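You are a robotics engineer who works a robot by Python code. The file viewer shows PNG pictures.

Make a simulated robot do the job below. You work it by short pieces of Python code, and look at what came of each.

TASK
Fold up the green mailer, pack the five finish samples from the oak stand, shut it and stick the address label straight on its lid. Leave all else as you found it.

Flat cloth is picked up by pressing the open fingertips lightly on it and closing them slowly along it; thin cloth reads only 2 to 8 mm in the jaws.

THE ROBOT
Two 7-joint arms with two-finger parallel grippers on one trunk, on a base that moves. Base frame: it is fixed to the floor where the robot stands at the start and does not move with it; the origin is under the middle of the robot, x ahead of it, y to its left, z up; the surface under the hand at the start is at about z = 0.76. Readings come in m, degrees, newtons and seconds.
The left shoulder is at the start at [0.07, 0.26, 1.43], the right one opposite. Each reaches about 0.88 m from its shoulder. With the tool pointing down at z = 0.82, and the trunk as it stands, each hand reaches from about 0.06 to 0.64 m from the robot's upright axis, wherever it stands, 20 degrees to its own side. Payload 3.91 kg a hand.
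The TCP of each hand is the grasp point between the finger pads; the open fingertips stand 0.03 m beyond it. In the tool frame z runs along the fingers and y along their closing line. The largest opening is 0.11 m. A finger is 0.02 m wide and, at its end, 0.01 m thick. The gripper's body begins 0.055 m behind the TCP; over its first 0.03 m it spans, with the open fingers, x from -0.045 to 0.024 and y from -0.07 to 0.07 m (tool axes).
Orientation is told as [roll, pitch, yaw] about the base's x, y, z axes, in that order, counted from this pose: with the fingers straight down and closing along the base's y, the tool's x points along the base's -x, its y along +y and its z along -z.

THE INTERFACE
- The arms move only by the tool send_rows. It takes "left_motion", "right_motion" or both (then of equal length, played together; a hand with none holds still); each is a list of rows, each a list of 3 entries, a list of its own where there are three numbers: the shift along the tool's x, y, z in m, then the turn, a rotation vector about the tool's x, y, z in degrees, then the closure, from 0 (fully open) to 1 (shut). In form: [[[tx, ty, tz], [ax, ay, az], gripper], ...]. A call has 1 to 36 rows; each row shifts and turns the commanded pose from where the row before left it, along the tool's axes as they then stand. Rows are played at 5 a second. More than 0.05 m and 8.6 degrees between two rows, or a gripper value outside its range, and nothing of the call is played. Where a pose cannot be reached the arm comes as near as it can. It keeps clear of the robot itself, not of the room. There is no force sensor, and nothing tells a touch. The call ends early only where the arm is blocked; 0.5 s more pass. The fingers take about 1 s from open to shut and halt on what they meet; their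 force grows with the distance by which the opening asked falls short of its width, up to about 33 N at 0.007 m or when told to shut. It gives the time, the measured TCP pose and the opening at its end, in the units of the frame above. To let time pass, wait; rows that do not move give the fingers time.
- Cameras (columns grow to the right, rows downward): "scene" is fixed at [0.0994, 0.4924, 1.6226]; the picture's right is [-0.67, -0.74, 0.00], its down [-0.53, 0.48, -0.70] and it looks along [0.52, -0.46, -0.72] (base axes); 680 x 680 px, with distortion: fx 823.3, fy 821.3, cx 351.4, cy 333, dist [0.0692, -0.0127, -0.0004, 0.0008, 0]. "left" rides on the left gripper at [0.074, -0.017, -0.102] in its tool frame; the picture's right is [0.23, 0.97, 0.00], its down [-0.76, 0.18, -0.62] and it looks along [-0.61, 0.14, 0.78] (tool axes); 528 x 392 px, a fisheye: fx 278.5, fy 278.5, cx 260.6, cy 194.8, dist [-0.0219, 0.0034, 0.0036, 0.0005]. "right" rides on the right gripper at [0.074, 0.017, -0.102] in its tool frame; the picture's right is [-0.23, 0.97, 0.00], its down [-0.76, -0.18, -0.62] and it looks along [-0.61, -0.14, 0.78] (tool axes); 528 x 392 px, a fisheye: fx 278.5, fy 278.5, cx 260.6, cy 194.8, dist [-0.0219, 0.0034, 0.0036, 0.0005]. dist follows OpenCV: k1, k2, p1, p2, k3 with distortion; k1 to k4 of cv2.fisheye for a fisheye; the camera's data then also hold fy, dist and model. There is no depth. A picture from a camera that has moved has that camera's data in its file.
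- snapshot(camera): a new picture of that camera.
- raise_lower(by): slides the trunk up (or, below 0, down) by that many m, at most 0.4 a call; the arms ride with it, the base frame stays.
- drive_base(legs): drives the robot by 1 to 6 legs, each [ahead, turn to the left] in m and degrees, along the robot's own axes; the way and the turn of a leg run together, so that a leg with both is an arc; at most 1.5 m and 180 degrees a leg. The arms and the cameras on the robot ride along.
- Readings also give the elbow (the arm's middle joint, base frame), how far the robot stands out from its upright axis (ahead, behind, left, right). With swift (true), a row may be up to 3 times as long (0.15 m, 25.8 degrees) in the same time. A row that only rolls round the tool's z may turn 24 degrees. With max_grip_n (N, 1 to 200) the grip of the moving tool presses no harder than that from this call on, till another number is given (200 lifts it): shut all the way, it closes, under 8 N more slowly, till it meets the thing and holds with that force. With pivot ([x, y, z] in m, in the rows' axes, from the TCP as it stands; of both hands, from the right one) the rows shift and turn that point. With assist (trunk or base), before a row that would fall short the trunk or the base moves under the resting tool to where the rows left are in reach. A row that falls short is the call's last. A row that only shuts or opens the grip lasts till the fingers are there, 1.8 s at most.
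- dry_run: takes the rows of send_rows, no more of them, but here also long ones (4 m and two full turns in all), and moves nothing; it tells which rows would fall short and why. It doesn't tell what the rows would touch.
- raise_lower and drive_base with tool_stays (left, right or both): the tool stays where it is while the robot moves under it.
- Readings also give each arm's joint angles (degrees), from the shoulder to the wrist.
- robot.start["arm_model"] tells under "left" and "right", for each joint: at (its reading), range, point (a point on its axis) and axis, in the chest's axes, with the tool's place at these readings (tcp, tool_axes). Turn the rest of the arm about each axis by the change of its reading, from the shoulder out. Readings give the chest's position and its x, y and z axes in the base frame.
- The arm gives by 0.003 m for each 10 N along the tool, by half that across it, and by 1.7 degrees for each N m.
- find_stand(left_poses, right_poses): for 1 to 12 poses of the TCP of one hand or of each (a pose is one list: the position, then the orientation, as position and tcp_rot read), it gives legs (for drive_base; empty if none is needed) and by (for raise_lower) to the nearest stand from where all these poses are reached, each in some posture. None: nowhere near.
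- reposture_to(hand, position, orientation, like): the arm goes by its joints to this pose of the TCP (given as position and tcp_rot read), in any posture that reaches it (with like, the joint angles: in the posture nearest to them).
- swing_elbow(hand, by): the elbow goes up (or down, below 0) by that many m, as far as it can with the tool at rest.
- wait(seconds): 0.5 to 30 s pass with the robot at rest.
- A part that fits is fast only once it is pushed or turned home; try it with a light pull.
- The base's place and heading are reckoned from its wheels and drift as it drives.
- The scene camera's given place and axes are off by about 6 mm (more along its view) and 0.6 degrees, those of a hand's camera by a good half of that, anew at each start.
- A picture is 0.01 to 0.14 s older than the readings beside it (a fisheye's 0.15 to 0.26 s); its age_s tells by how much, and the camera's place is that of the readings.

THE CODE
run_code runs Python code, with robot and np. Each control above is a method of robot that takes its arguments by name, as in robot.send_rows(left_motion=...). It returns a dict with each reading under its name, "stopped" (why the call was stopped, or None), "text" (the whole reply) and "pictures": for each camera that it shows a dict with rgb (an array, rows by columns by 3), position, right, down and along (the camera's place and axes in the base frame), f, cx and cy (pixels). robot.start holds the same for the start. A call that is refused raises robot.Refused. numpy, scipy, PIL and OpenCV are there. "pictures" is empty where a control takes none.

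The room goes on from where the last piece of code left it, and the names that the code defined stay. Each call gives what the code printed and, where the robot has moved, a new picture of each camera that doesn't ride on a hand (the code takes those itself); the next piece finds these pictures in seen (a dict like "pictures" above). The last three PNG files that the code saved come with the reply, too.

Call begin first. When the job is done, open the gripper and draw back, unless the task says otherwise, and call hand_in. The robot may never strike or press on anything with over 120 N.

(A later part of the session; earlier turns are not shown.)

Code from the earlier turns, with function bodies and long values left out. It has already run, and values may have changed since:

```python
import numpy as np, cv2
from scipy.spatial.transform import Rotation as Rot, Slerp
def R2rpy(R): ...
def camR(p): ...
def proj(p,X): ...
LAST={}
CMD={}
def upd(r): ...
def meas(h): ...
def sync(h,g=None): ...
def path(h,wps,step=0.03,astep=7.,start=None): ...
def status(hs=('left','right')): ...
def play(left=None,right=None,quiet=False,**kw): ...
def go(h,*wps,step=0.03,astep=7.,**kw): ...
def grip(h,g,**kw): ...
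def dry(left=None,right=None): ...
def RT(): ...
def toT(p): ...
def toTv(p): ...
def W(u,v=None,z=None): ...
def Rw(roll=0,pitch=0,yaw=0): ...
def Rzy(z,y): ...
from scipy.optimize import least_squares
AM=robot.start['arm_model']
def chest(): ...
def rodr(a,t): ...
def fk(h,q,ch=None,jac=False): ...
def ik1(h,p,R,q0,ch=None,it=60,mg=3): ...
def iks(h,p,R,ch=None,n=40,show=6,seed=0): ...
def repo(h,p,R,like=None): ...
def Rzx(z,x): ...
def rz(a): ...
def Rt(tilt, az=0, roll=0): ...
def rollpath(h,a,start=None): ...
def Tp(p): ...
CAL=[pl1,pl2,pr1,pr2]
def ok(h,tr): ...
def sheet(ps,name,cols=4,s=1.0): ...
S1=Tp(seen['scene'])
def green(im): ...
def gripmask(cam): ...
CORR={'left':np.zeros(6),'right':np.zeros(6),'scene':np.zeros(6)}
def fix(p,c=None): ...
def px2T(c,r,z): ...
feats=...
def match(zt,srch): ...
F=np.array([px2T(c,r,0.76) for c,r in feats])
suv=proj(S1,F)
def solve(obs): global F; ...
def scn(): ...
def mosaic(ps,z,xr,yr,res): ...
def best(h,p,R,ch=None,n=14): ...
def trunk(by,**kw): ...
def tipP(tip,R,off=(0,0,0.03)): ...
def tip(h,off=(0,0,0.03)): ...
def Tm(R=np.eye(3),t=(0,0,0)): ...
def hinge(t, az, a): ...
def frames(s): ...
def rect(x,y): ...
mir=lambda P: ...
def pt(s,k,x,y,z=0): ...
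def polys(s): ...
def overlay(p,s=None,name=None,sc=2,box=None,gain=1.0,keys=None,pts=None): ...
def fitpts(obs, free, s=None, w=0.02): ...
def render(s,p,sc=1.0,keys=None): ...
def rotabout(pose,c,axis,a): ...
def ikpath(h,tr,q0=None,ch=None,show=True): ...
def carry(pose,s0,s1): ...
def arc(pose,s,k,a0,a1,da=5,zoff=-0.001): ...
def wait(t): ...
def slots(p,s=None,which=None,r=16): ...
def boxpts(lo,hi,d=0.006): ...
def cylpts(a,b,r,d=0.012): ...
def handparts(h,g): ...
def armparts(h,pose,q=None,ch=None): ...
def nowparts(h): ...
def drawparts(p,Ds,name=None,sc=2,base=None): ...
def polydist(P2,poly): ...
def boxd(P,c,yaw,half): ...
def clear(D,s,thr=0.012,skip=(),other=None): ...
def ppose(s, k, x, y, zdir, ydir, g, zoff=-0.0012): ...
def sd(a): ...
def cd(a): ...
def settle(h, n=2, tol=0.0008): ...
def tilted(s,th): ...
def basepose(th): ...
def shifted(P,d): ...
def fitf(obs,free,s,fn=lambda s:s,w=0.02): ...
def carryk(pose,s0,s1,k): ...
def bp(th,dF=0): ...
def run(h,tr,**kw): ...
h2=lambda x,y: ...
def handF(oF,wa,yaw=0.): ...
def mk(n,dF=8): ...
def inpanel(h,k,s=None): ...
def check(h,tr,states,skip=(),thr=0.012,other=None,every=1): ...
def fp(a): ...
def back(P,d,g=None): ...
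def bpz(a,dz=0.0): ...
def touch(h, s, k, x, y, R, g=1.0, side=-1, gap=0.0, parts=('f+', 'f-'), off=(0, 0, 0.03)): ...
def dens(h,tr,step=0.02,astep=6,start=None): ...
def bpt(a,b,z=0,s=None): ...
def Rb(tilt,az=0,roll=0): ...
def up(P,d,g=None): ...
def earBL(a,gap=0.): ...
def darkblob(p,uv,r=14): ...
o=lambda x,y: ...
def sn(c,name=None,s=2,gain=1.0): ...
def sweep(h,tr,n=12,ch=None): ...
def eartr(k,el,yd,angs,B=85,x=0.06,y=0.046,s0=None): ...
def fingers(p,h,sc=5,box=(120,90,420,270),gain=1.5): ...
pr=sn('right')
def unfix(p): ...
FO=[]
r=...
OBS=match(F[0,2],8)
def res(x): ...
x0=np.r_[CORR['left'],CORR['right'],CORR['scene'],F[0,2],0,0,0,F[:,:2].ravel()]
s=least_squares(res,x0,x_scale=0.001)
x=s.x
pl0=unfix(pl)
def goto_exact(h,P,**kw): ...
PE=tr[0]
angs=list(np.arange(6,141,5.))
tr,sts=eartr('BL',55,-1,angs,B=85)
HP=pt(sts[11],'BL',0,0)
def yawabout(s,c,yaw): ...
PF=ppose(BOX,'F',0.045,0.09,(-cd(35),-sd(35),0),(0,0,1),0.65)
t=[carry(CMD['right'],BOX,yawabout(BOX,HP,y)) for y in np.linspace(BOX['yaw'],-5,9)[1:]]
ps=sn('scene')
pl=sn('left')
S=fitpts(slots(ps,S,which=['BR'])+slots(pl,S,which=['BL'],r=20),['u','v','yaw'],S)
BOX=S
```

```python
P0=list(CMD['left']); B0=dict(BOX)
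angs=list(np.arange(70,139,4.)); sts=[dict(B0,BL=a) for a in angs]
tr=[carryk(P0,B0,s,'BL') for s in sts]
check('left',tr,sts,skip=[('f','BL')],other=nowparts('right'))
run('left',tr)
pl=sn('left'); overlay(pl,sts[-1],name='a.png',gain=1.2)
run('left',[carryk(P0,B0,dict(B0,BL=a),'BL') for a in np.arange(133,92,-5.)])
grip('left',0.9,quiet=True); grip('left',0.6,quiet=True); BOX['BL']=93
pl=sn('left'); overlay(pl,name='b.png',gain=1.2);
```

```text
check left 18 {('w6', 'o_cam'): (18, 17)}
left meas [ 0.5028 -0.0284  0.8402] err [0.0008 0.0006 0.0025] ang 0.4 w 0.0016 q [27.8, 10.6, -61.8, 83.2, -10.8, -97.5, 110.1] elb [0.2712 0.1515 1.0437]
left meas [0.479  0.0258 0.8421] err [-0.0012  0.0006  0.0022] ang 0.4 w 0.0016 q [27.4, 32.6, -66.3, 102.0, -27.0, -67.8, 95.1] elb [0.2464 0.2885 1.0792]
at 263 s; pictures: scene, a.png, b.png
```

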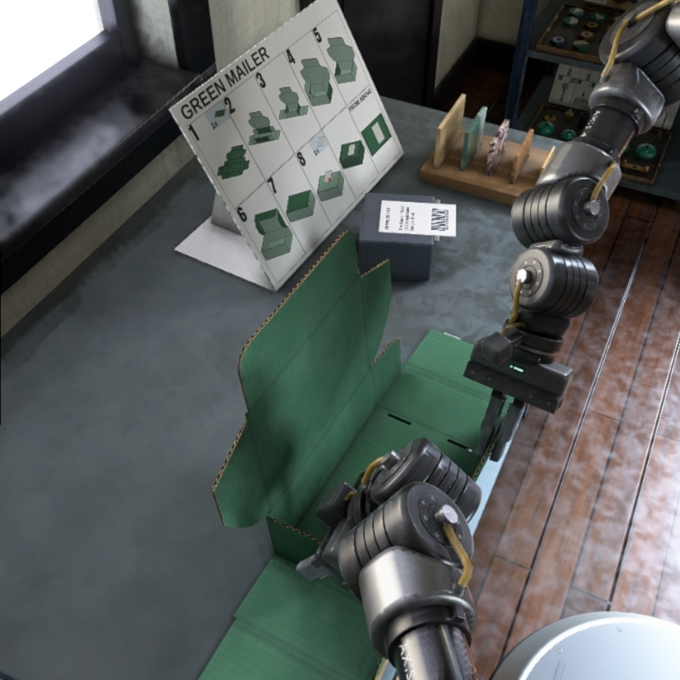

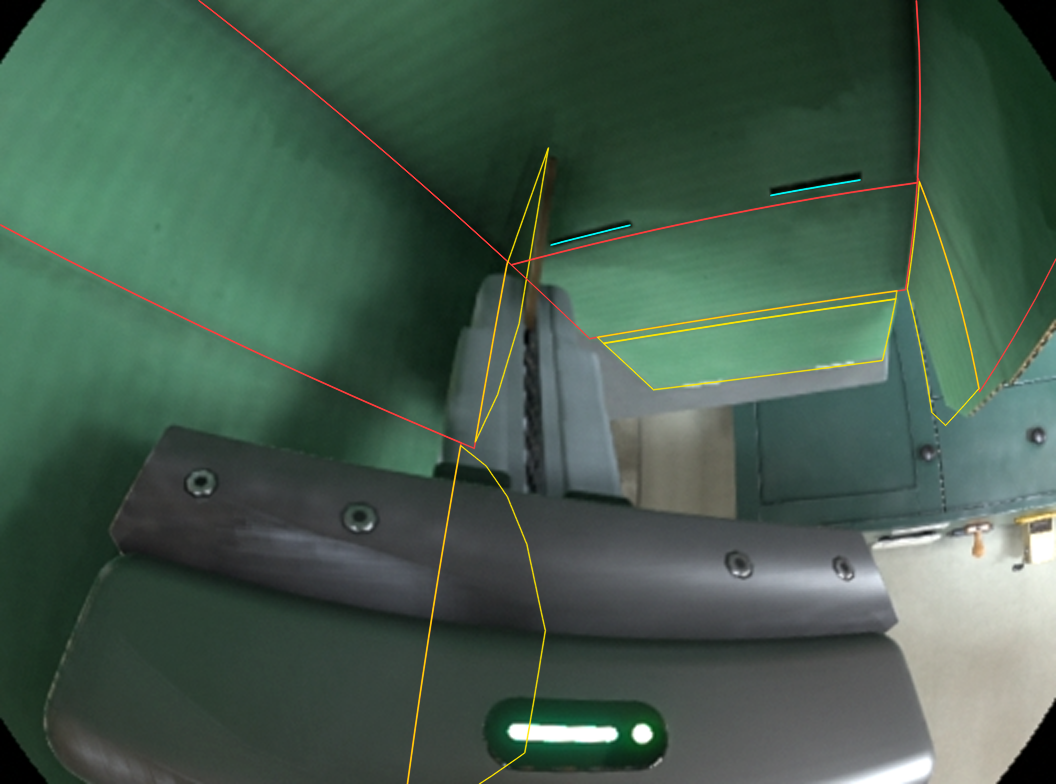

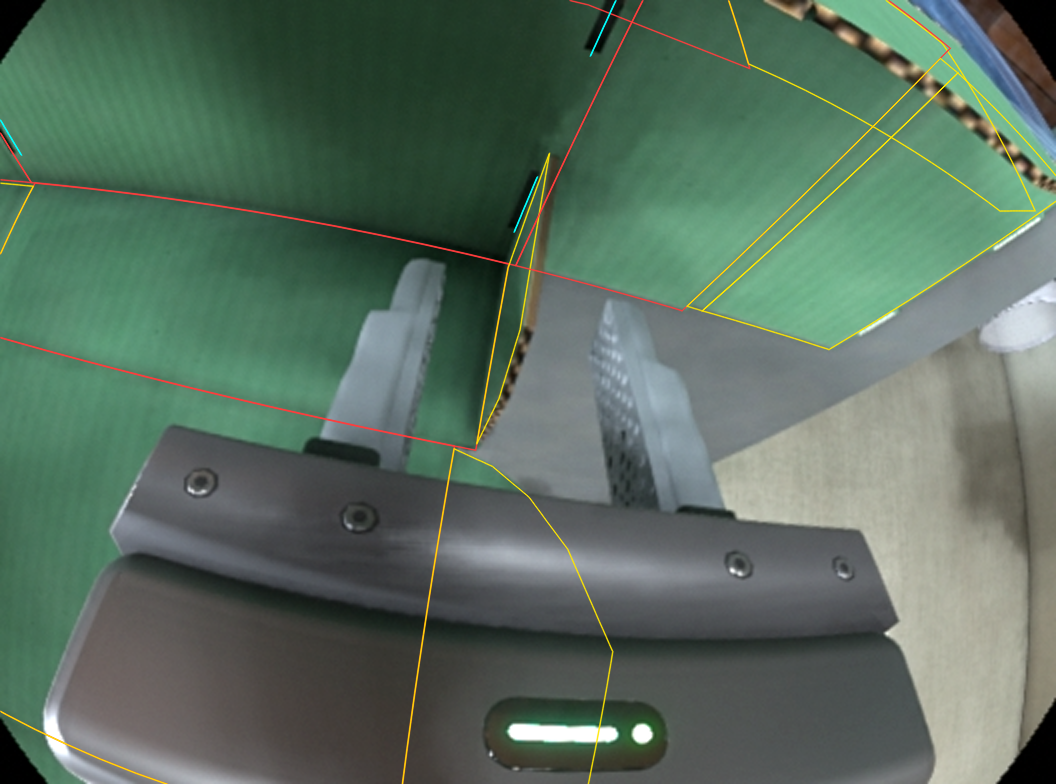

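```python
go('left',back(CMD['left'],0.06),quiet=True)
for el in (70,80,90,100,110):
    for yd in (-1,1):
        tr,sts=eartr('FL',el,yd,np.arange(0,141,10.),B=86,x=0.055,y=0.048); print(el,yd,np.round(toT(tr[0][1][:,0]),1),end=' '); Q=sweep('left',tr,n=10)
        w={}
        for P,s,q in zip(tr,sts,Q):
            for a,b,d in clear(armparts('left',P,q),s,0.015,skip=[('f','FL')],other=nowparts('right')): w[a,b]=min(w.get((a,b),(99,)),(d,int(s['FL'])))
        if w: print('   ',w)
```

```text
70 -1 [-0.1 -0.9  0.3] bad 9 margin 3 [  47.   50.  -91.  105.  -43.  -20. -146.] [  90.  -20. -144.  110.  -61.   -7. -169.]
70 1 [ 0.1  0.9 -0.3] bad 0 margin 3 [ 14.  37. -30. 101. -78. -34.  19.] [  65.    5. -110.   77.  -81.  -16.  -66.]
    {('cam', 'DL'): (-1, 80), ('cam', 'lid'): (-1, 100), ('w6', 'tuck'): (14, 90), ('w5', 'tuck'): (0, 110)}
80 -1 [-0.1 -1.   0.2] bad 0 margin 3 [  -3.  -16.   23.  109.  -16. -101.   78.] [   7.  -12.   -0.   91.  -61. -112.    8.]
80 1 [ 0.1  1.  -0.2] bad 0 margin 3 [ 24.  40. -49. 104. -77. -41.  34.] [ 59.  14. -99.  87. -81. -29. -68.]
    {('cam', 'DL'): (12, 90), ('cam', 'lid'): (15, 100)}
90 -1 [-0.1 -1.  -0. ] bad 0 margin 9 [ -6.  -5.   7. 110. -24. -99. 103.] [   4.  -14.    9.   97.  -71. -104.    8.]
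90 1 [0.1 1.  0. ] bad 0 margin 6 [ 41.  38. -76. 105. -78. -44.  54.] [ 57.  22. -97.  97. -72. -36. -72.]
100 -1 [-0.1 -1.  -0.2] bad 0 margin 3 [  -4.    5.   -9.  108.  -30. -102.  125.] [  2. -15.  18. 100. -81. -95.   9.]
    {('f-', 'F'): (15, 140)}
100 1 [0.1 1.  0.2] bad 1 margin 3 [   5.   22.  -46.  107.   44. -103.  -90.] [   2.  -14.   16.  100.  -81.  -94. -169.]
    {('f+', 'F'): (15, 140)}
110 -1 [-0.  -0.9 -0.3] bad 0 margin 9 [   2.   15.  -28.  106.  -22. -106.  137.] [ 26.  35. -61. 106. -52. -49.  65.]
    {('f-', 'F'): (11, 140)}
110 1 [0.  0.9 0.3] bad 0 margin 5 [  10.   24.  -53.  106.   21. -106.  -63.] [   2.    8.   -6.  103.  -79.  -68. -145.]
    {('f+', 'F'): (11, 140)}
at 264 s; pictures: scene
```

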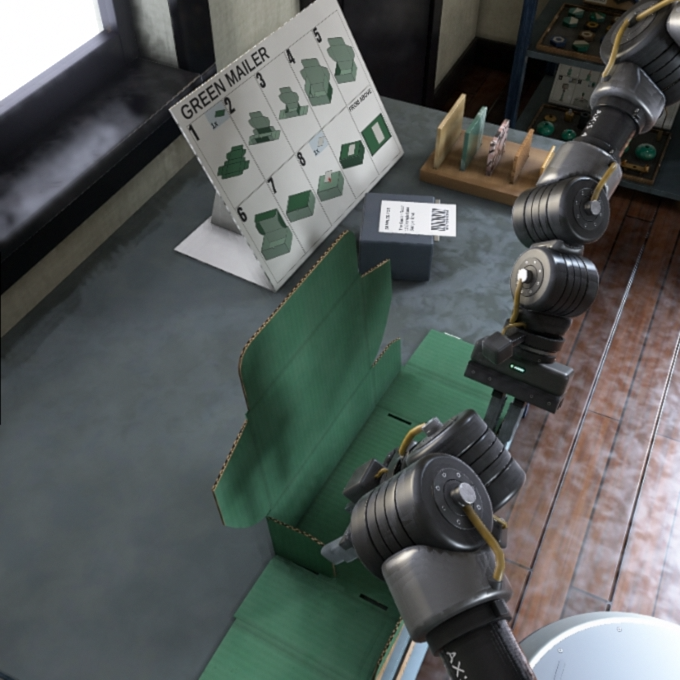

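```python
BOX['F']=91
tr,sts=eartr('FL',92,1,[0],B=BOX['F'],x=0.052,y=0.048); PE=tr[0]; PE[2]=0.65
t=path('left',[back(PE,0.06)]); check('left',t,BOX,other=nowparts('right')); run('left',t)
pl=sn('left'); overlay(pl,name='a.png',gain=1.2)
tr,sts=eartr('FL',92,1,np.arange(0,139,6.),B=86,x=0.052,y=0.048)
ok('left',path('left',[PE])+tr)
```

```text
check left 14 {}
left meas [0.39   0.0843 0.9012] err [-0.0017  0.0004  0.0001] ang 0.4 w 0.039 q [-1.6, 2.7, -8.3, 116.2, 1.9, -115.1, -86.5] elb [0.103  0.1261 0.9907]
["left hand would fall short: row 26, 27 (row 26: the arm would meet the robot's body; short by 0.005 m and 6.0 degrees; another posture of the arm reaches the last pose; with assist the robot looks for a place from which the rows are in reach)"]
at 270 s; pictures: scene, a.png
```

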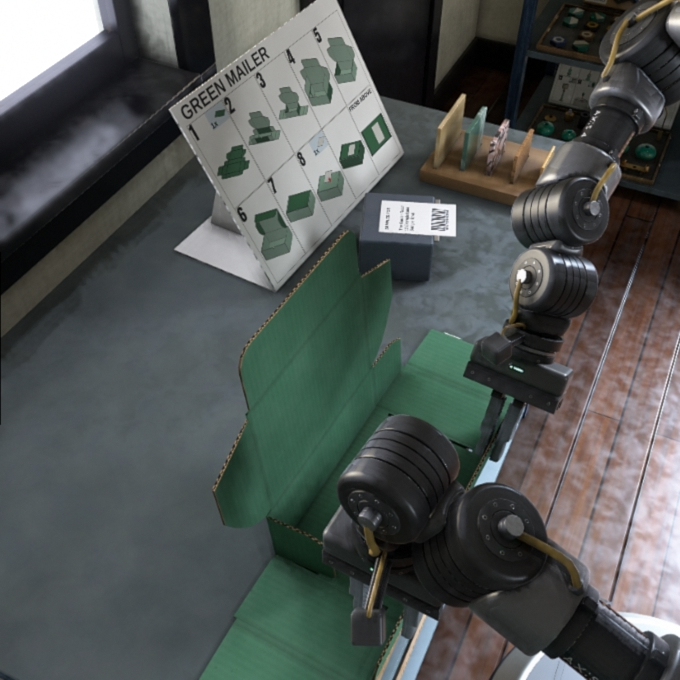

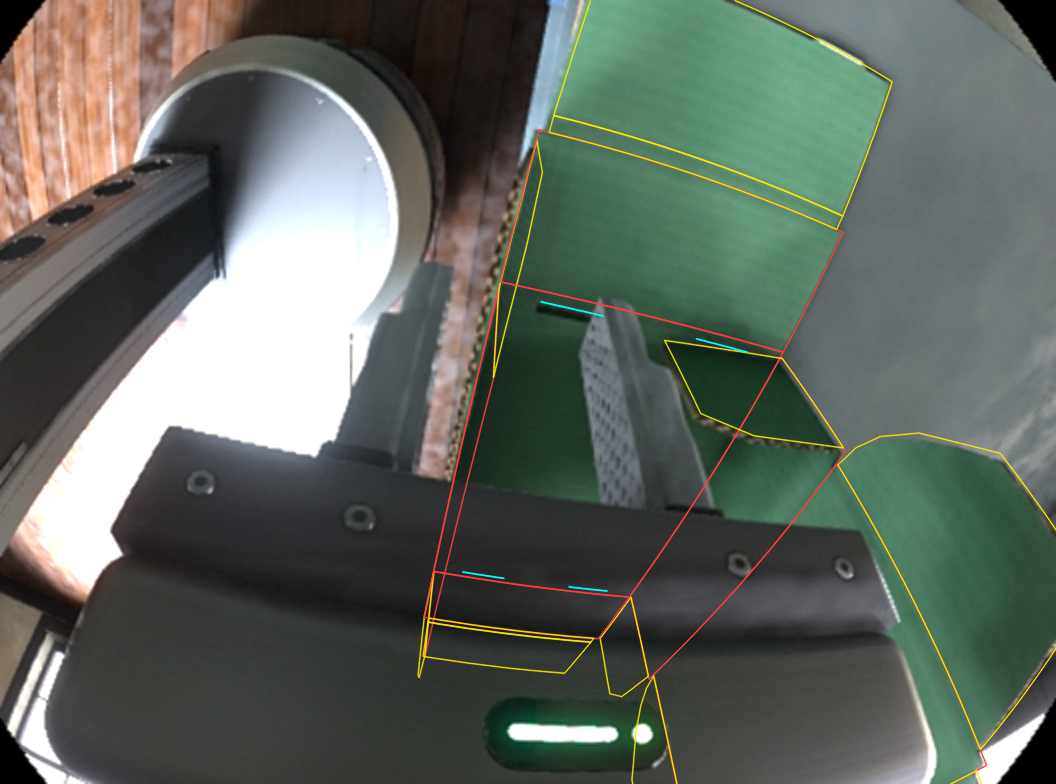

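```python
BOX=fitpts([(pl,'base',-0.043,0.119,h2(568,315))]+slots(sn('scene'),which=['BR'],r=10),['u','v'],w=0.3); BOX['F']=89; BOX['BL']=96
t=rollpath('left',-180)
tr,sts=eartr('FL',90,-1,[0],B=BOX['F'],x=0.052,y=0.048); PE=tr[0]; PE[2]=0.65
t2=path('left',[back(PE,0.05),PE],start=t[-1])
tr,sts=eartr('FL',90,-1,np.arange(0,139,6.),B=86,x=0.052,y=0.048)
print(ok('left',t), ok('left',t+t2+tr))
```

```text
{'u': 0.4651, 'v': -0.0948} res [5.2 0.1 6.9 2.2]
['left hand would fall short: row 1, 2, 3, 4, 5, 6, 7, 8, 9 (row 1: joint 6 at its end (1 is at the shoulder); short by 0.002 m and 16.0 degrees; another posture of the arm reaches the last pose; with assist the robot looks for a place from which the rows are in reach)']
['left hand would fall short: row 1, 2, 3, 4, 5, 6, 7, 8, 9, 10, 11, 12, 13, 14, 15, 16, 17, 18, 19, 20, 21, 22, 23, 24, 25, 26, 27, 28, 29, 30, 31, 32, 33, 34, 35 (row 1: joint 6 at its end (1 is at the shoulder); short by 0.002 m and 16.0 degrees; another posture of the arm reaches the last pose; with assist the robot looks for a place from which the rows are in reach)']
False False
at 270 s; pictures: scene
```

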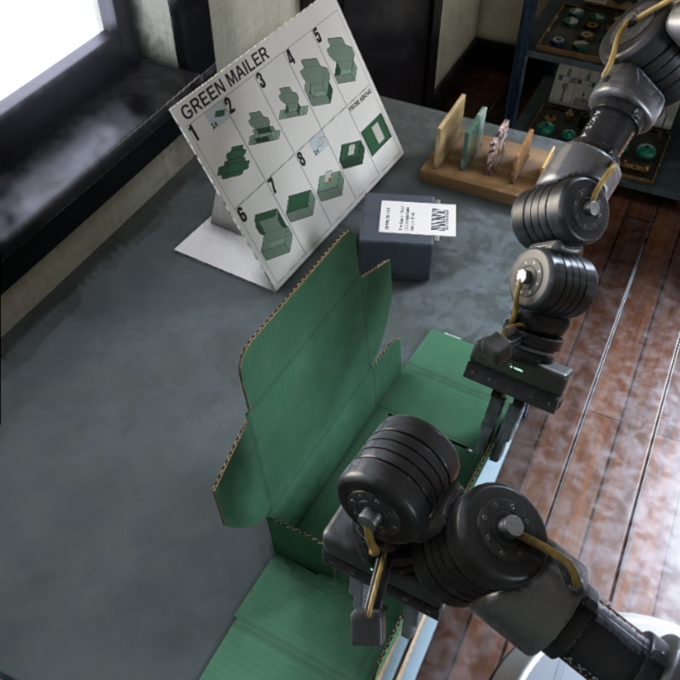

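```python
BOX.update(u=0.4611,v=-0.094)
tr,sts=eartr('FL',90,1,[0],B=BOX['F'],x=0.052,y=0.048); PE=tr[0]; PE[2]=0.65
Ra=Rt(40,-20,-90); Rb_=Rt(40,-90,180)
t=path('left',[(tipP((0.41,0.13,0.89),Ra),Ra),(tipP((0.42,0.13,0.88),Rb_),Rb_)],astep=5)
check('left',t,BOX,other=nowparts('right'),every=2); run('left',t)
r=robot.swing_elbow(hand='left',by=0.08); upd(r); status(['left'])
t=path('left',[back(PE,0.05)],astep=5)
tr,sts=eartr('FL',90,1,np.arange(0,139,6.),B=86,x=0.052,y=0.048)
ok('left',t+path('left',[PE],start=t[-1])+tr)
```

```text
check left 20 {'NOIK': [6, 7, 8, 9, 10, 11, 12, 14, 15, 16, 17, 18, 19]}
['left hand would fall short: row 8, 9, 16, 17, 18, 19, 20 (row 8: joint 7 at its end (1 is at the shoulder); short by 0.007 m and 5.0 degrees; another posture of the arm reaches the last pose; with assist the robot looks for a place from which the rows are in reach)']
Traceback (most recent call last):
  File "code72", line 6, in <module>
    check('left',t,BOX,other=nowparts('right'),every=2); run('left',t)
                                                         ~~~^^^^^^^^^^
  File "code38", line 5, in run
    if not ok(h,tr): raise RuntimeError('dry run failed')
                     ^^^^^^^^^^^^^^^^^^^^^^^^^^^^^^^^^^^^
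RuntimeError: dry run failed
at 270 s; pictures: scene
```

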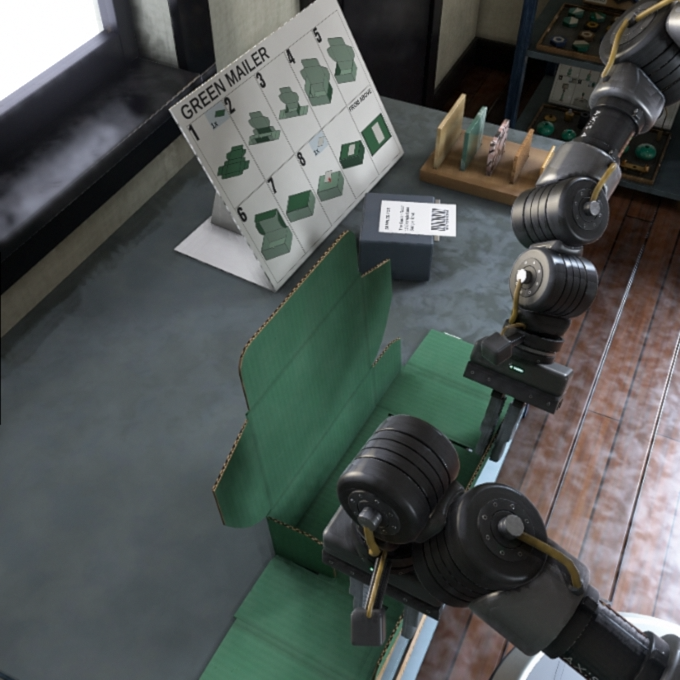

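```python
Ra=Rt(25,0,-90)
t=path('left',[(tipP((0.40,0.25,0.90),Ra),Ra)],astep=5); run('left',t)
Rb_=Rt(25,-90,180); Pm=tipP((0.38,0.20,0.90),Rb_)
qs=iks('left',Pm,Rb_,n=20,show=6)
repo('left',Pm,Rb_,like=[60,55,-90,105,-50,-15,55])
t=path('left',[back(PE,0.05)],astep=5)
ok('left',t+path('left',[PE],start=t[-1])+tr)
```

```text
["left hand would fall short: row 6 (row 6: the arm would meet the robot's body; short by 0.019 m and 3.0 degrees; another posture of the arm reaches the last pose; with assist the robot looks for a place from which the rows are in reach)"]
Traceback (most recent call last):
  File "code73", line 3, in <module>
    t=path('left',[(tipP((0.40,0.25,0.90),Ra),Ra)],astep=5); run('left',t)
                                                             ~~~^^^^^^^^^^
  File "code38", line 5, in run
    if not ok(h,tr): raise RuntimeError('dry run failed')
                     ^^^^^^^^^^^^^^^^^^^^^^^^^^^^^^^^^^^^
RuntimeError: dry run failed
at 270 s; pictures: scene
```

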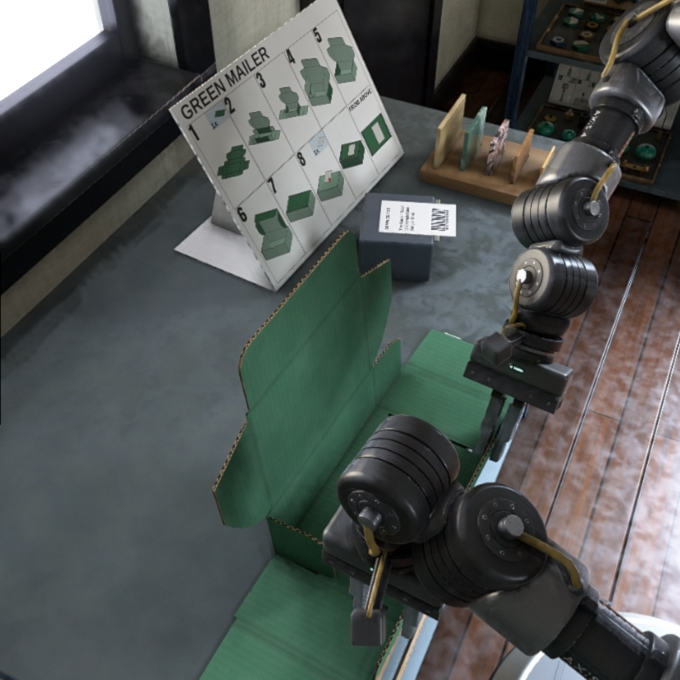

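```python
def jcheck(h,q1,s=None,other=None,n=14,thr=0.03):
    q0=np.array(LAST[h+'_joint angles']); w={}; zs=[]
    for f in np.linspace(0,1,n):
        q=q0+(np.array(q1)-q0)*f; P,R,_=fk(h,q); zs.append(np.round(toT(P),2))
        for a,b,d in clear(armparts(h,[P,R,CMD[h][2]],q),s or BOX,thr,other=other): w[a,b]=min(w.get((a,b),(99,)),(d,round(f,2)))
    print('jcheck',w,[tuple(map(float,z)) for z in zs[::3]]); return w
Rb_=Rt(25,-90,180); Pm=tipP((0.38,0.20,0.92),Rb_)
q1,o_=ik1('left',Pm,Rb_,[60,55,-90,105,-50,-15,55]); print(o_,q1)
w=jcheck('left',q1,other=nowparts('right'))
if not w:
    repo('left',Pm,Rb_,like=q1)
    t=path('left',[back(PE,0.05)],astep=5)
    ok('left',t+path('left',[PE],start=t[-1])+tr)
```

```text
True [ 59.4413  70.5601 -91.1918 112.1722 -50.0037   0.0988  35.1223]
jcheck {('f+', 'DL'): (-1, np.float64(0.23)), ('f+', 'lid'): (-1, np.float64(0.62)), ('f-', 'DL'): (-1, np.float64(0.38)), ('f+', 'tuck'): (-1, np.float64(0.46)), ('f-', 'lid'): (-1, np.float64(0.46)), ('body', 'tuck'): (24, np.float64(0.38)), ('f-', 'tuck'): (16, np.float64(0.46))} [(0.39, 0.08, 0.9), (0.53, 0.06, 0.98), (0.57, 0.02, 1.01), (0.52, 0.05, 0.97), (0.42, 0.17, 0.94)]
at 270 s; pictures: none, as the robot has not moved
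```

```python
lib10=r'''
def jplan(h,q1,via=(),n=8):
    q0=np.array(LAST[h+'_joint angles'],float); q1=np.array(q1,float); rg=np.array(AM[h]['range'])
    L=np.array([fk(h,q0)[0]]+[W(v) for v in via]+[fk(h,q1)[0]]); d=np.r_[0,np.cumsum(np.linalg.norm(np.diff(L,axis=0),axis=1)+0.05)]; d/=d[-1]; out=[]
    for f in np.linspace(0,1,n+1)[1:]:
        q=q0+(q1-q0)*f; tgt=np.array([np.interp(f,d,L[:,i]) for i in range(3)])
        for _ in range(25):
            P,R,pts,axs=fk(h,q,None,True); J=np.cross(axs,P-pts).T
            q=np.clip(q+np.degrees(J.T@np.linalg.solve(J@J.T+1e-4*np.eye(3),tgt-P))*0.7,rg[:,0]+3,rg[:,1]-3)
        out.append(q)
    return out
def jclear(h,Q,s=None,other=None,thr=0.025):
    q0=np.array(LAST[h+'_joint angles'],float); w={}
    for i,q1 in enumerate(Q):
        for f in (0.33,0.66,1):
            q=q0+(q1-q0)*f; P,R,_=fk(h,q)
            for a,b,d in clear(armparts(h,[P,R,CMD[h][2]],q),s or BOX,thr,other=other): w[a,b]=min(w.get((a,b),(99,)),(d,i))
        q0=q1
    print('jclear',w); return w
def jrun(h,Q):
    for q in Q:
        P,R,_=fk(h,q)
        r=robot.reposture_to(hand=h,position=[float(x) for x in P],orientation=[float(x) for x in R2rpy(R)],like=[float(x) for x in q]); upd(r)
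        CMD[h]=[P,R,CMD[h][2]]
        dq=np.abs(np.array(LAST[h+'_joint angles'])-q).max()
        if r['stopped'] or dq>20: print('jrun',r['stopped'],np.round(q),LAST[h+'_joint angles']); sync(h); raise RuntimeError('jrun')
    status([h])
def other(h): return nowparts('right' if h=='left' else 'left')
'''
open('lib10.py','w').write(lib10); exec(lib10)
Q=jplan('left',q1,via=[(0.39,0.17,0.93)],n=7)
for q in Q: print(np.round(q),np.round(toT(fk('left',q)[1][:,2]),2))
w=jclear('left',Q,other=other('left'))
if not w:
    jrun('left',Q)
    t=path('left',[back(PE,0.05)],astep=5)
    ok('left',t+path('left',[PE],start=t[-1])+tr)
```

```text
[  -4.   16.  -20.  122.   -6. -106.  -69.] [ 0.21  0.2  -0.96]
[ -2.  34. -33. 127. -14. -93. -52.] [ 0.44  0.21 -0.87]
[  6.  52. -47. 129. -24. -74. -34.] [ 0.56  0.05 -0.83]
[ 21.  64. -60. 128. -34. -52. -17.] [ 0.48 -0.13 -0.87]
[ 36.  69. -72. 124. -42. -32.   0.] [ 0.32 -0.27 -0.91]
[ 49.  71. -82. 118. -47. -14.  18.] [ 0.15 -0.36 -0.92]
[ 59.  71. -91. 112. -50.   0.  35.] [-0.   -0.42 -0.91]
jclear {}
left meas [0.3809 0.2131 0.9479] err [ 0.0005  0.0003 -0.0005] ang 0.1 w 0.039 q [59.9, 70.8, -91.3, 112.6, -50.2, 0.2, 35.2] elb [0.2157 0.4608 1.2924]
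at 278 s; pictures: scene
```

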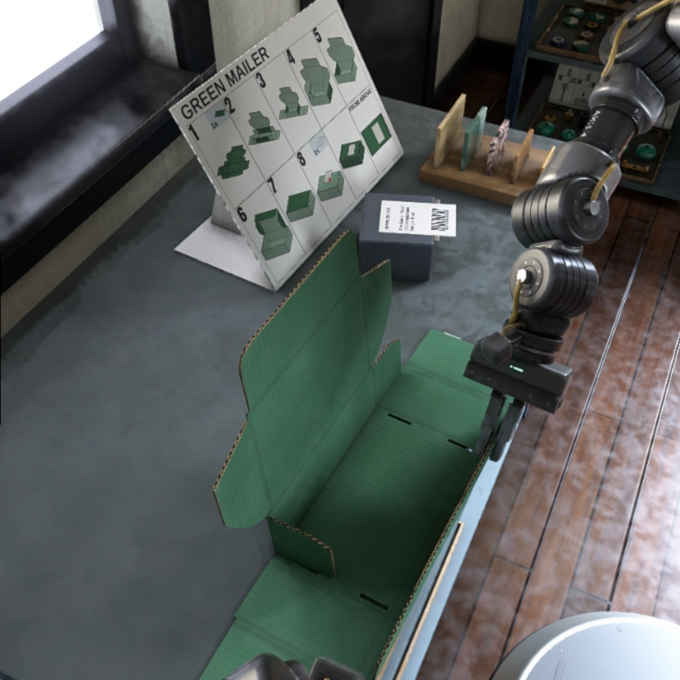

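```python
ps=sn('scene'); BOX=fitpts(slots(ps,which=['BR','FL'],r=14),['u','v','yaw'],w=0.05)
def foldear(h,k,el,yd,x,y,wall0,wall=86,amax=138,aend=93,a0=0):
    tr,sts=eartr(k,el,yd,[a0],B=wall0,x=x,y=y); PE=tr[0]; PE[2]=0.65
    t=path(h,[back(PE,0.05)],astep=5); t+=path(h,[PE],step=0.015,start=t[-1])
    angs=list(np.arange(a0,amax,5.))+[amax]
    tr,sts=eartr(k,el,yd,angs,B=wall,x=x,y=y)
    check(h,t,BOX,skip=[('f',k)],other=other(h),every=2); check(h,tr,sts,skip=[('f',k)],other=other(h),every=2)
    if not ok(h,t+tr): raise RuntimeError('dry')
    play(**{h:t}); grip(h,1.0)
    play(**{h:tr}); p1=sn(h); im1=overlay(p1,sts[-1],gain=1.3,sc=1.5)
    tr2,sts2=eartr(k,el,yd,np.linspace(amax,aend,10)[1:],B=wall,x=x,y=y)
    play(**{h:tr2}); grip(h,0.9,quiet=True); grip(h,0.62,quiet=True)
    BOX.update(sts2[-1]); p2=sn(h); im2=overlay(p2,gain=1.3,sc=1.5)
    sheet([im1,im2],'a.png',2); return p1,p2
p1,p2=foldear('left','FL',90,1,0.052,0.048,89)
```

```text
{'u': 0.4596, 'v': -0.0924, 'yaw': -3.5035} res [-0.   0.1  0.  -0.2]
check left 10 {}
check left 29 {}
left meas [0.3853 0.0852 0.8422] err [-0.001  -0.0012  0.001 ] ang 0.3 w 0.039 q [58.4, 35.7, -102.2, 104.7, -64.8, -32.9, 61.6] elb [0.3555 0.3075 1.1936]
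left meas [0.3868 0.0859 0.8407] err [ 0.0005 -0.0005 -0.0005] ang 0.3 w 0.0016 q [58.3, 35.6, -102.2, 104.8, -64.8, -33.1, 61.7] elb [0.3555 0.3075 1.1936]
left meas [ 0.4117 -0.0044  0.8436] err [-0.0018  0.0009  0.0001] ang 0.2 w 0.0016 q [71.3, 16.8, -122.5, 100.0, -54.0, -27.6, -60.5] elb [0.4285 0.1959 1.2374]
left meas [0.4303 0.0308 0.8439] err [-0.0016  0.0008 -0.0007] ang 0.1 w 0.0016 q [67.8, 24.2, -114.6, 98.3, -57.2, -28.3, -25.0] elb [0.403  0.2388 1.2278]
at 291 s; pictures: scene, a.png
```

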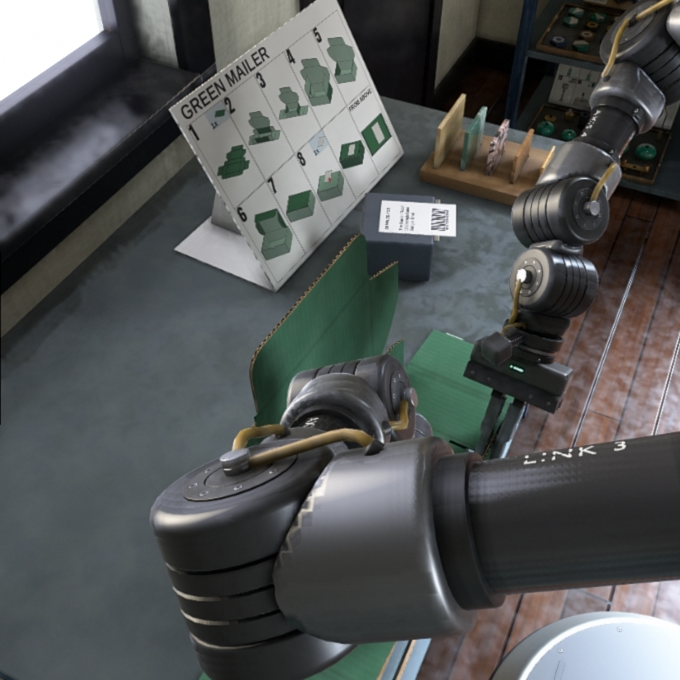

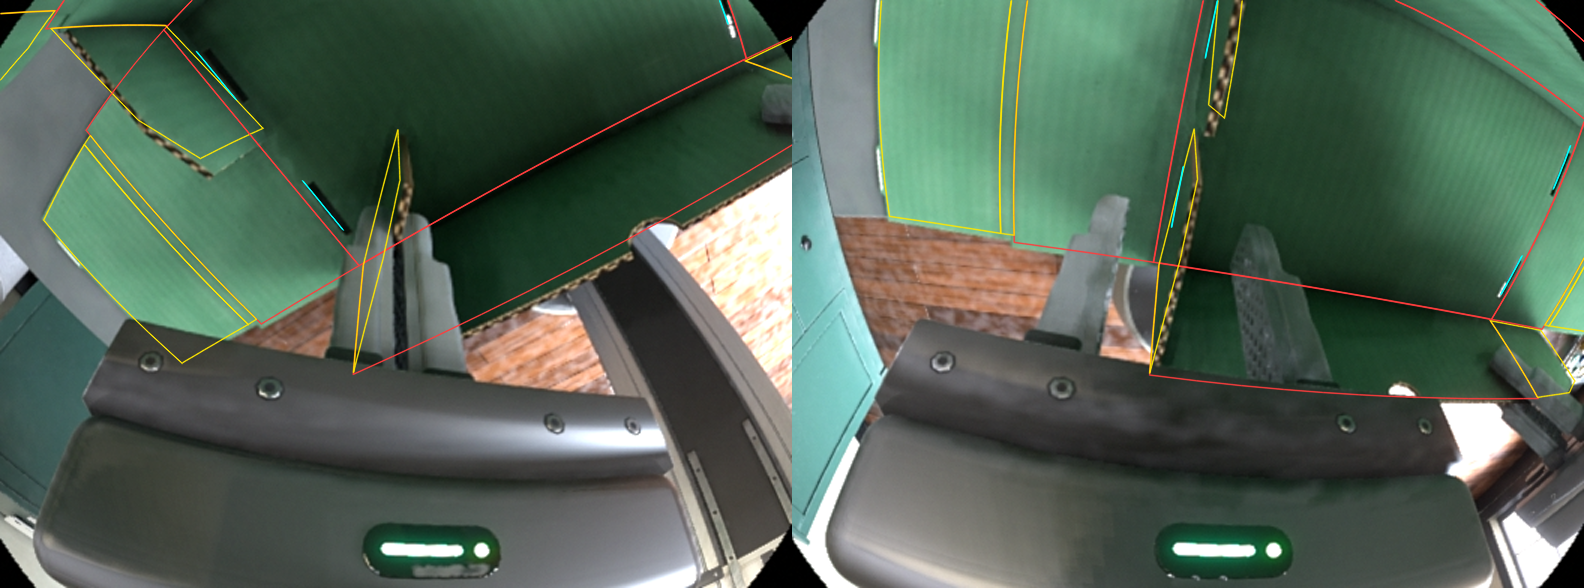

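```python
BOX.update(B=89,F=87,BL=95)
go('left',back(CMD['left'],0.06),quiet=True)
PS=ppose(BOX,'F',0.047,-0.055,(-cd(30),sd(30),0),(0,0,1),0.65); print(toT(PS[1][:,0]))
t=path('left',[back(PS,0.065)],astep=6); t+=path('left',[PS],step=0.015,start=t[-1])
check('left',t,BOX,skip=[('f','F')],other=other('left')); run('left',t); grip('left',0.93)
grip('right',0.65,quiet=True); go('right',back(CMD['right'],0.07),quiet=True)
tr,sts=eartr('BR',55,1,[0],B=BOX['B']); PE=tr[0]; PE[2]=0.65; Pp=back(PE,0.08)
q1,o_=ik1('right',Pp[0],Pp[1],[62,30,-95,62,-45,20,35]); print(o_,q1,LAST['right_joint angles'])
Q=jplan('right',q1,via=[(0.42,-0.32,0.95)],n=6); w=jclear('right',Q,other=other('right'),thr=0.015)
```

```text
[ 0.079   0.8628 -0.4993]
check left 22 {}
left meas [ 0.3777 -0.0172  0.8353] err [ 0.0002  0.     -0.0007] ang 0.2 w 0.039 q [48.2, 39.0, -96.7, 102.9, -34.6, -19.0, 39.0] elb [0.3146 0.3246 1.1612]
left meas [ 0.3774 -0.0168  0.8353] err [-0.0001  0.0005 -0.0007] ang 0.2 w 0.0078 q [48.2, 39.0, -96.7, 102.9, -34.6, -19.0, 39.0] elb [0.3146 0.3246 1.1612]
True [ 61.3856  38.2163 -91.333   80.754  -44.704    8.6898  40.1625] [55.2, 36.1, -103.2, 112.7, -30.2, -24.0, -123.8]
jclear {}
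at 300 s; pictures: scene
```

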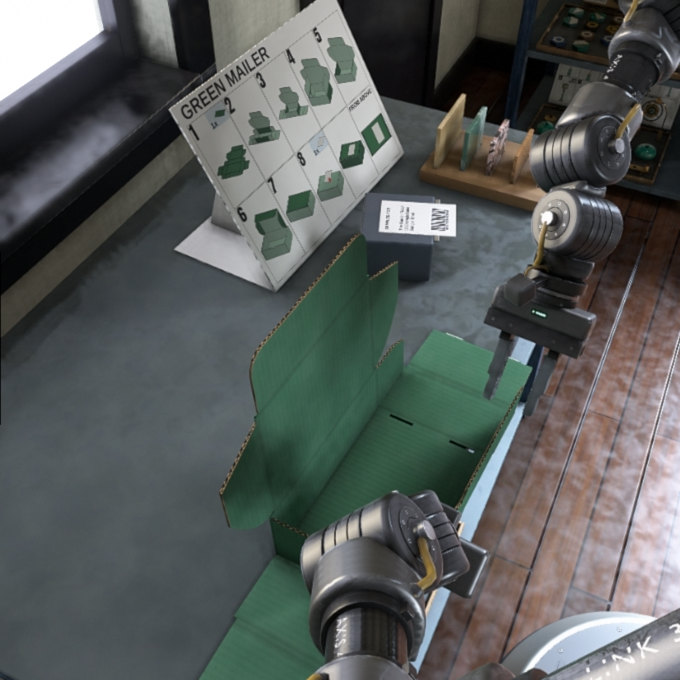

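```python
jrun('right',Q)
pr=sn('right'); ps=sn('scene')
BOX=fitpts(slots(pr,which=['BR','FR'],r=14)+slots(ps,which=['BR'],r=10),['u','v','yaw'],w=0.5)
overlay(pr,name='a.png',gain=1.4); overlay(ps,name='b.png',box=(180,200,680,680),sc=2.2);
tr,sts=eartr('BR',55,1,np.arange(0,139,6.),B=85)
check('right',path('right',[PE])+tr,[BOX]*3+sts+sts[-1:]*3,skip=[('f','BR')],other=other('right')); ok('right',path('right',[PE])+tr)
```

```text
right meas [ 0.5289 -0.3421  0.9001] err [-0.0006  0.0006  0.0002] ang 0.4 w 0.0382 q [59.8, 38.3, -88.3, 80.6, -46.7, 7.9, 39.2] elb [ 0.3475 -0.6194  1.2123]
{'u': 0.4613, 'v': -0.0901, 'yaw': -4.819} res [ 0.7 -1.7  0.3 -0.2 -1.1  0.2]
check right 27 {('body', 'DR'): (12, 3), ('cam', 'o_body'): (9, 26)}
at 307 s; pictures: scene, a.png, b.png
```

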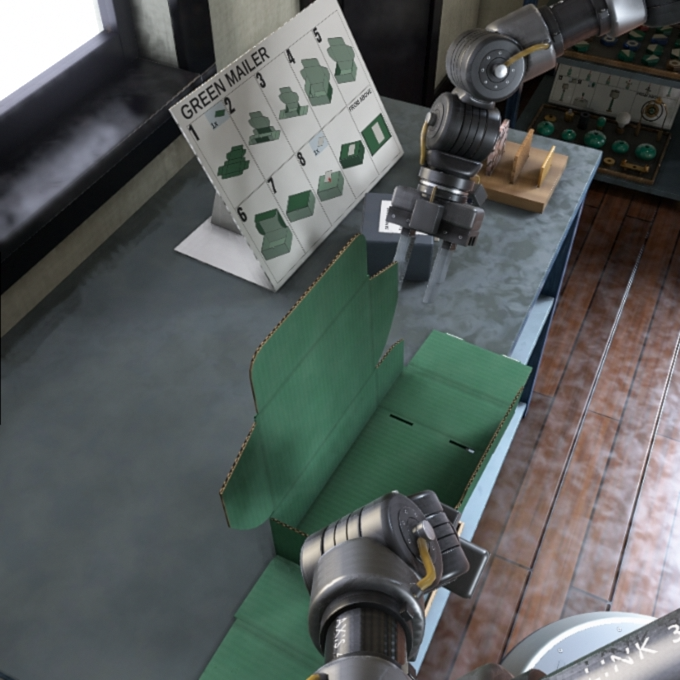

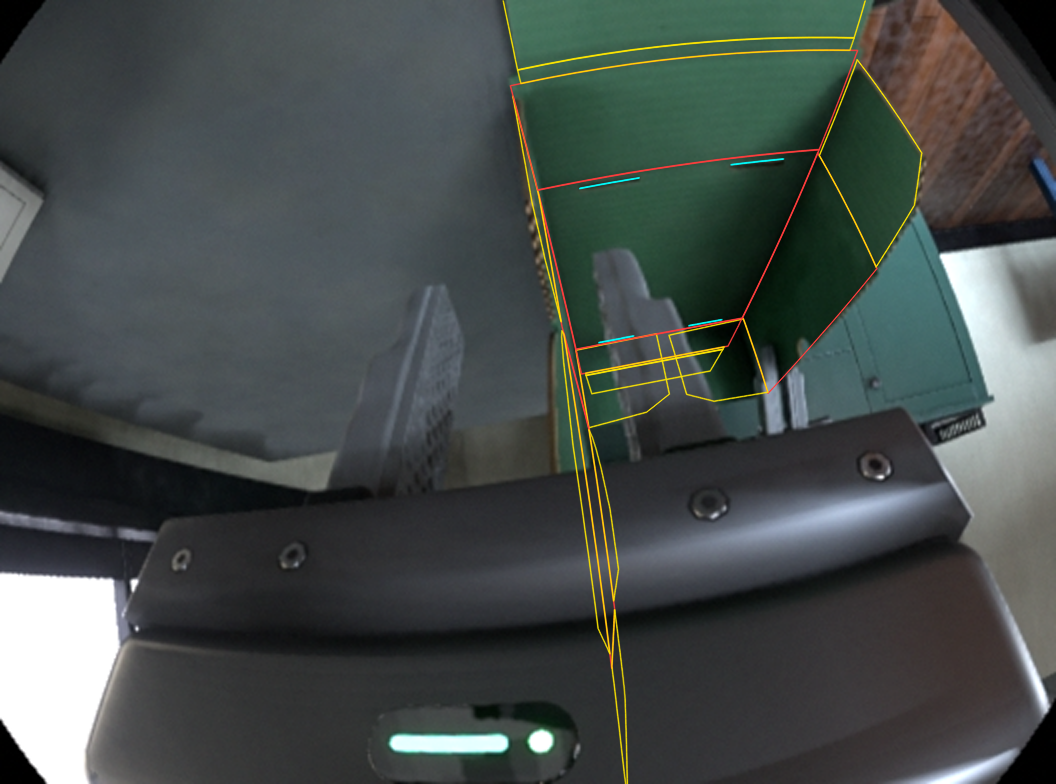

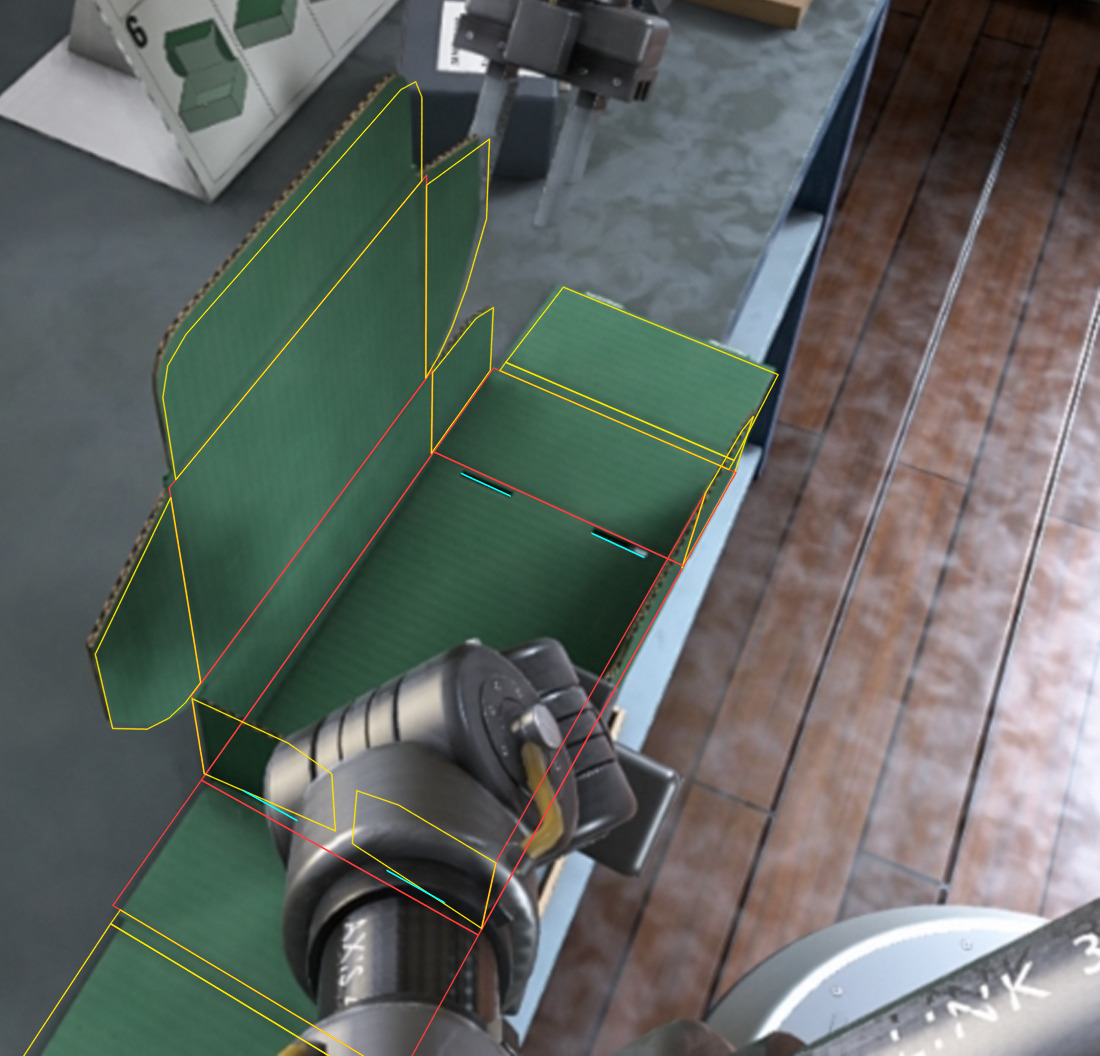

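```python
BOX.update(u=0.4612,v=-0.0915,yaw=-3.8,B=88)
go('left',shifted(CMD['left'],rz(BOX['yaw'])@np.array([0,0.018,0.004])),quiet=True,step=0.01)
p1,p2=foldear('right','BR',55,1,0.06,0.046,88,wall=85)
```

```text
check right 6 {('body', 'DR'): (12, 5)}
check right 29 {('body', 'DR'): (12, 0)}
right meas [ 0.5323 -0.2935  0.8335] err [-0.0006  0.0024 -0.0002] ang 0.1 w 0.0382 q [55.1, 27.9, -89.9, 67.1, -42.6, 8.3, 35.5] elb [ 0.3607 -0.5602  1.1725]
right meas [ 0.5324 -0.2937  0.8332] err [-0.0006  0.0023 -0.0005] ang 0.1 w 0.0018 q [55.1, 27.8, -90.0, 66.9, -42.6, 8.5, 35.4] elb [ 0.3618 -0.5587  1.1736]
right meas [ 0.493  -0.1591  0.8399] err [0.0009 0.     0.0018] ang 0.1 w 0.0018 q [32.2, -6.7, -67.5, 63.9, -4.9, -99.5, 115.9] elb [ 0.2849 -0.3324  1.0599]
right meas [ 0.4624 -0.2112  0.8422] err [-0.0016 -0.0001  0.002 ] ang 0.5 w 0.0018 q [28.7, 15.7, -71.0, 94.2, -22.6, -81.6, 99.4] elb [ 0.2629 -0.4861  1.0499]
at 320 s; pictures: scene, a.png
```

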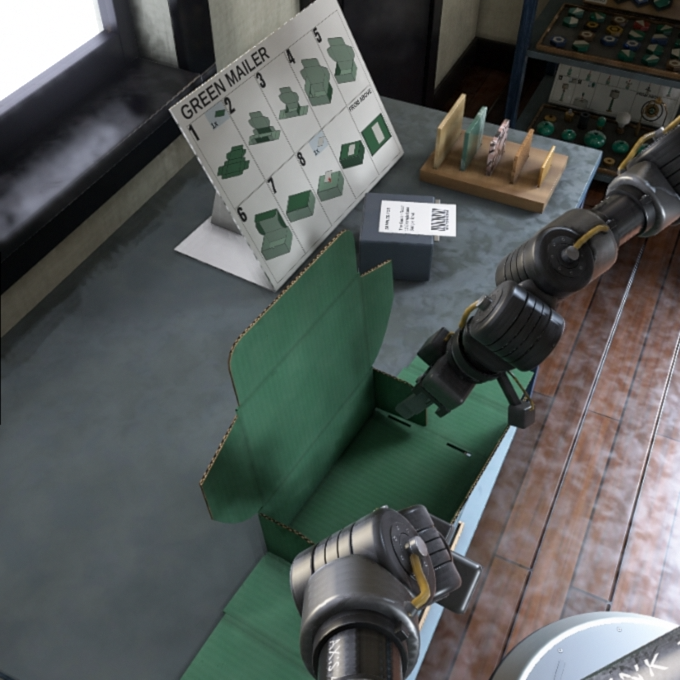

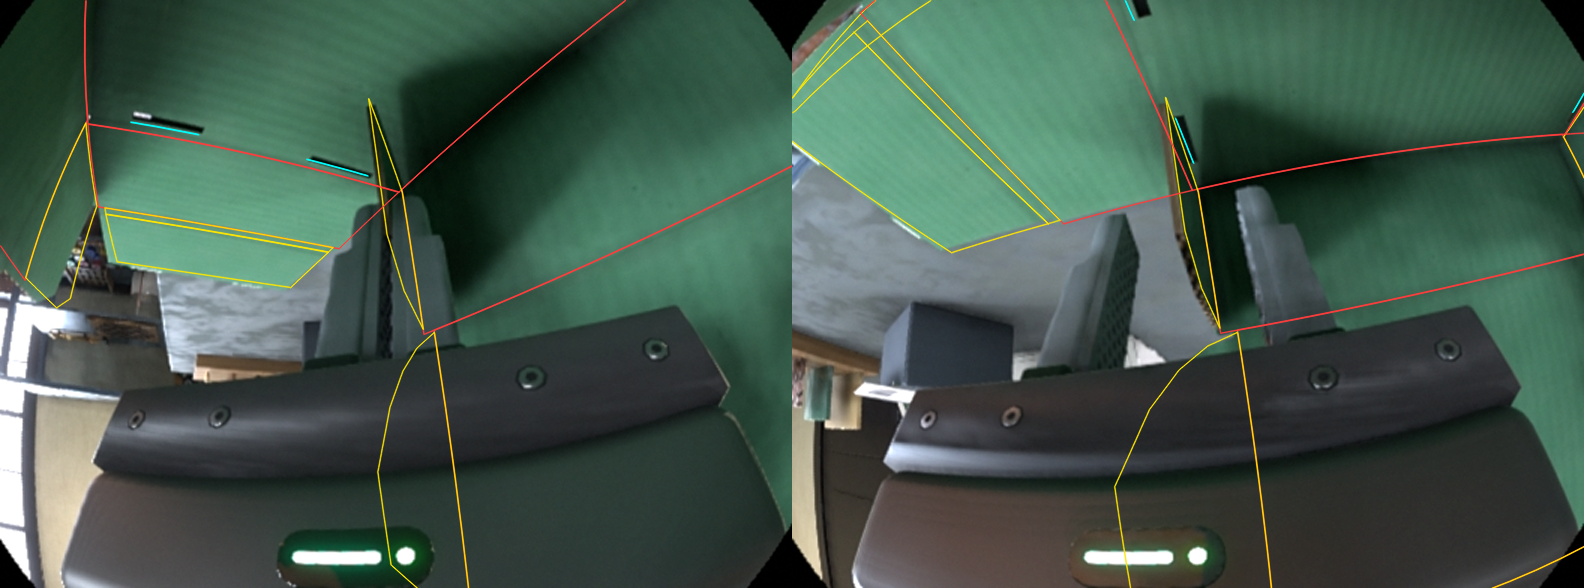

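```python
go('right',back(CMD['right'],0.06),quiet=True)
BOX.update(F=88)
tr,sts=eartr('FR',86,-1,[0],B=BOX['F'],x=0.052,y=0.048); PE=tr[0]; PE[2]=0.65; Pp=back(PE,0.055); print(toT(PE[1][:,0]))
q1,o_=ik1('right',Pp[0],Pp[1],[65,25,-105,108,-62,-35,62]); print(o_,q1,LAST['right_joint angles'])
Q=jplan('right',q1,n=5); w=jclear('right',Q,other=other('right'),thr=0.015)
if not w:
    jrun('right',Q)
    pr=sn('right'); ps=sn('scene')
    BOX=fitpts(slots(ps,which=['BR','FR'],r=10)+slots(pr,which=['FR'],r=14),['u','v','yaw'],w=0.5)
    overlay(pr,name='a.png',gain=1.4); overlay(ps,name='b.png',box=(180,200,680,680),sc=2.2);
```

```text
[-0.0637 -0.9955 -0.0697]
True [  64.5012   19.6419 -103.862   112.7918  -73.9574  -33.1475   93.7094] [22.0, 14.1, -60.8, 106.2, -27.9, -93.7, 95.0]
jclear {}
right meas [ 0.3629 -0.2652  0.8956] err [0.0004 0.0004 0.0001] ang 0.2 w 0.0419 q [65.1, 19.6, -104.9, 112.9, -73.0, -33.0, 93.7] elb [ 0.404  -0.5103  1.2127]
{'u': 0.4612, 'v': -0.0879, 'yaw': -5.1212} res [-0.9 -1.3  0.9 -0.1  0.4 -0.3]
at 326 s; pictures: scene, a.png, b.png
```

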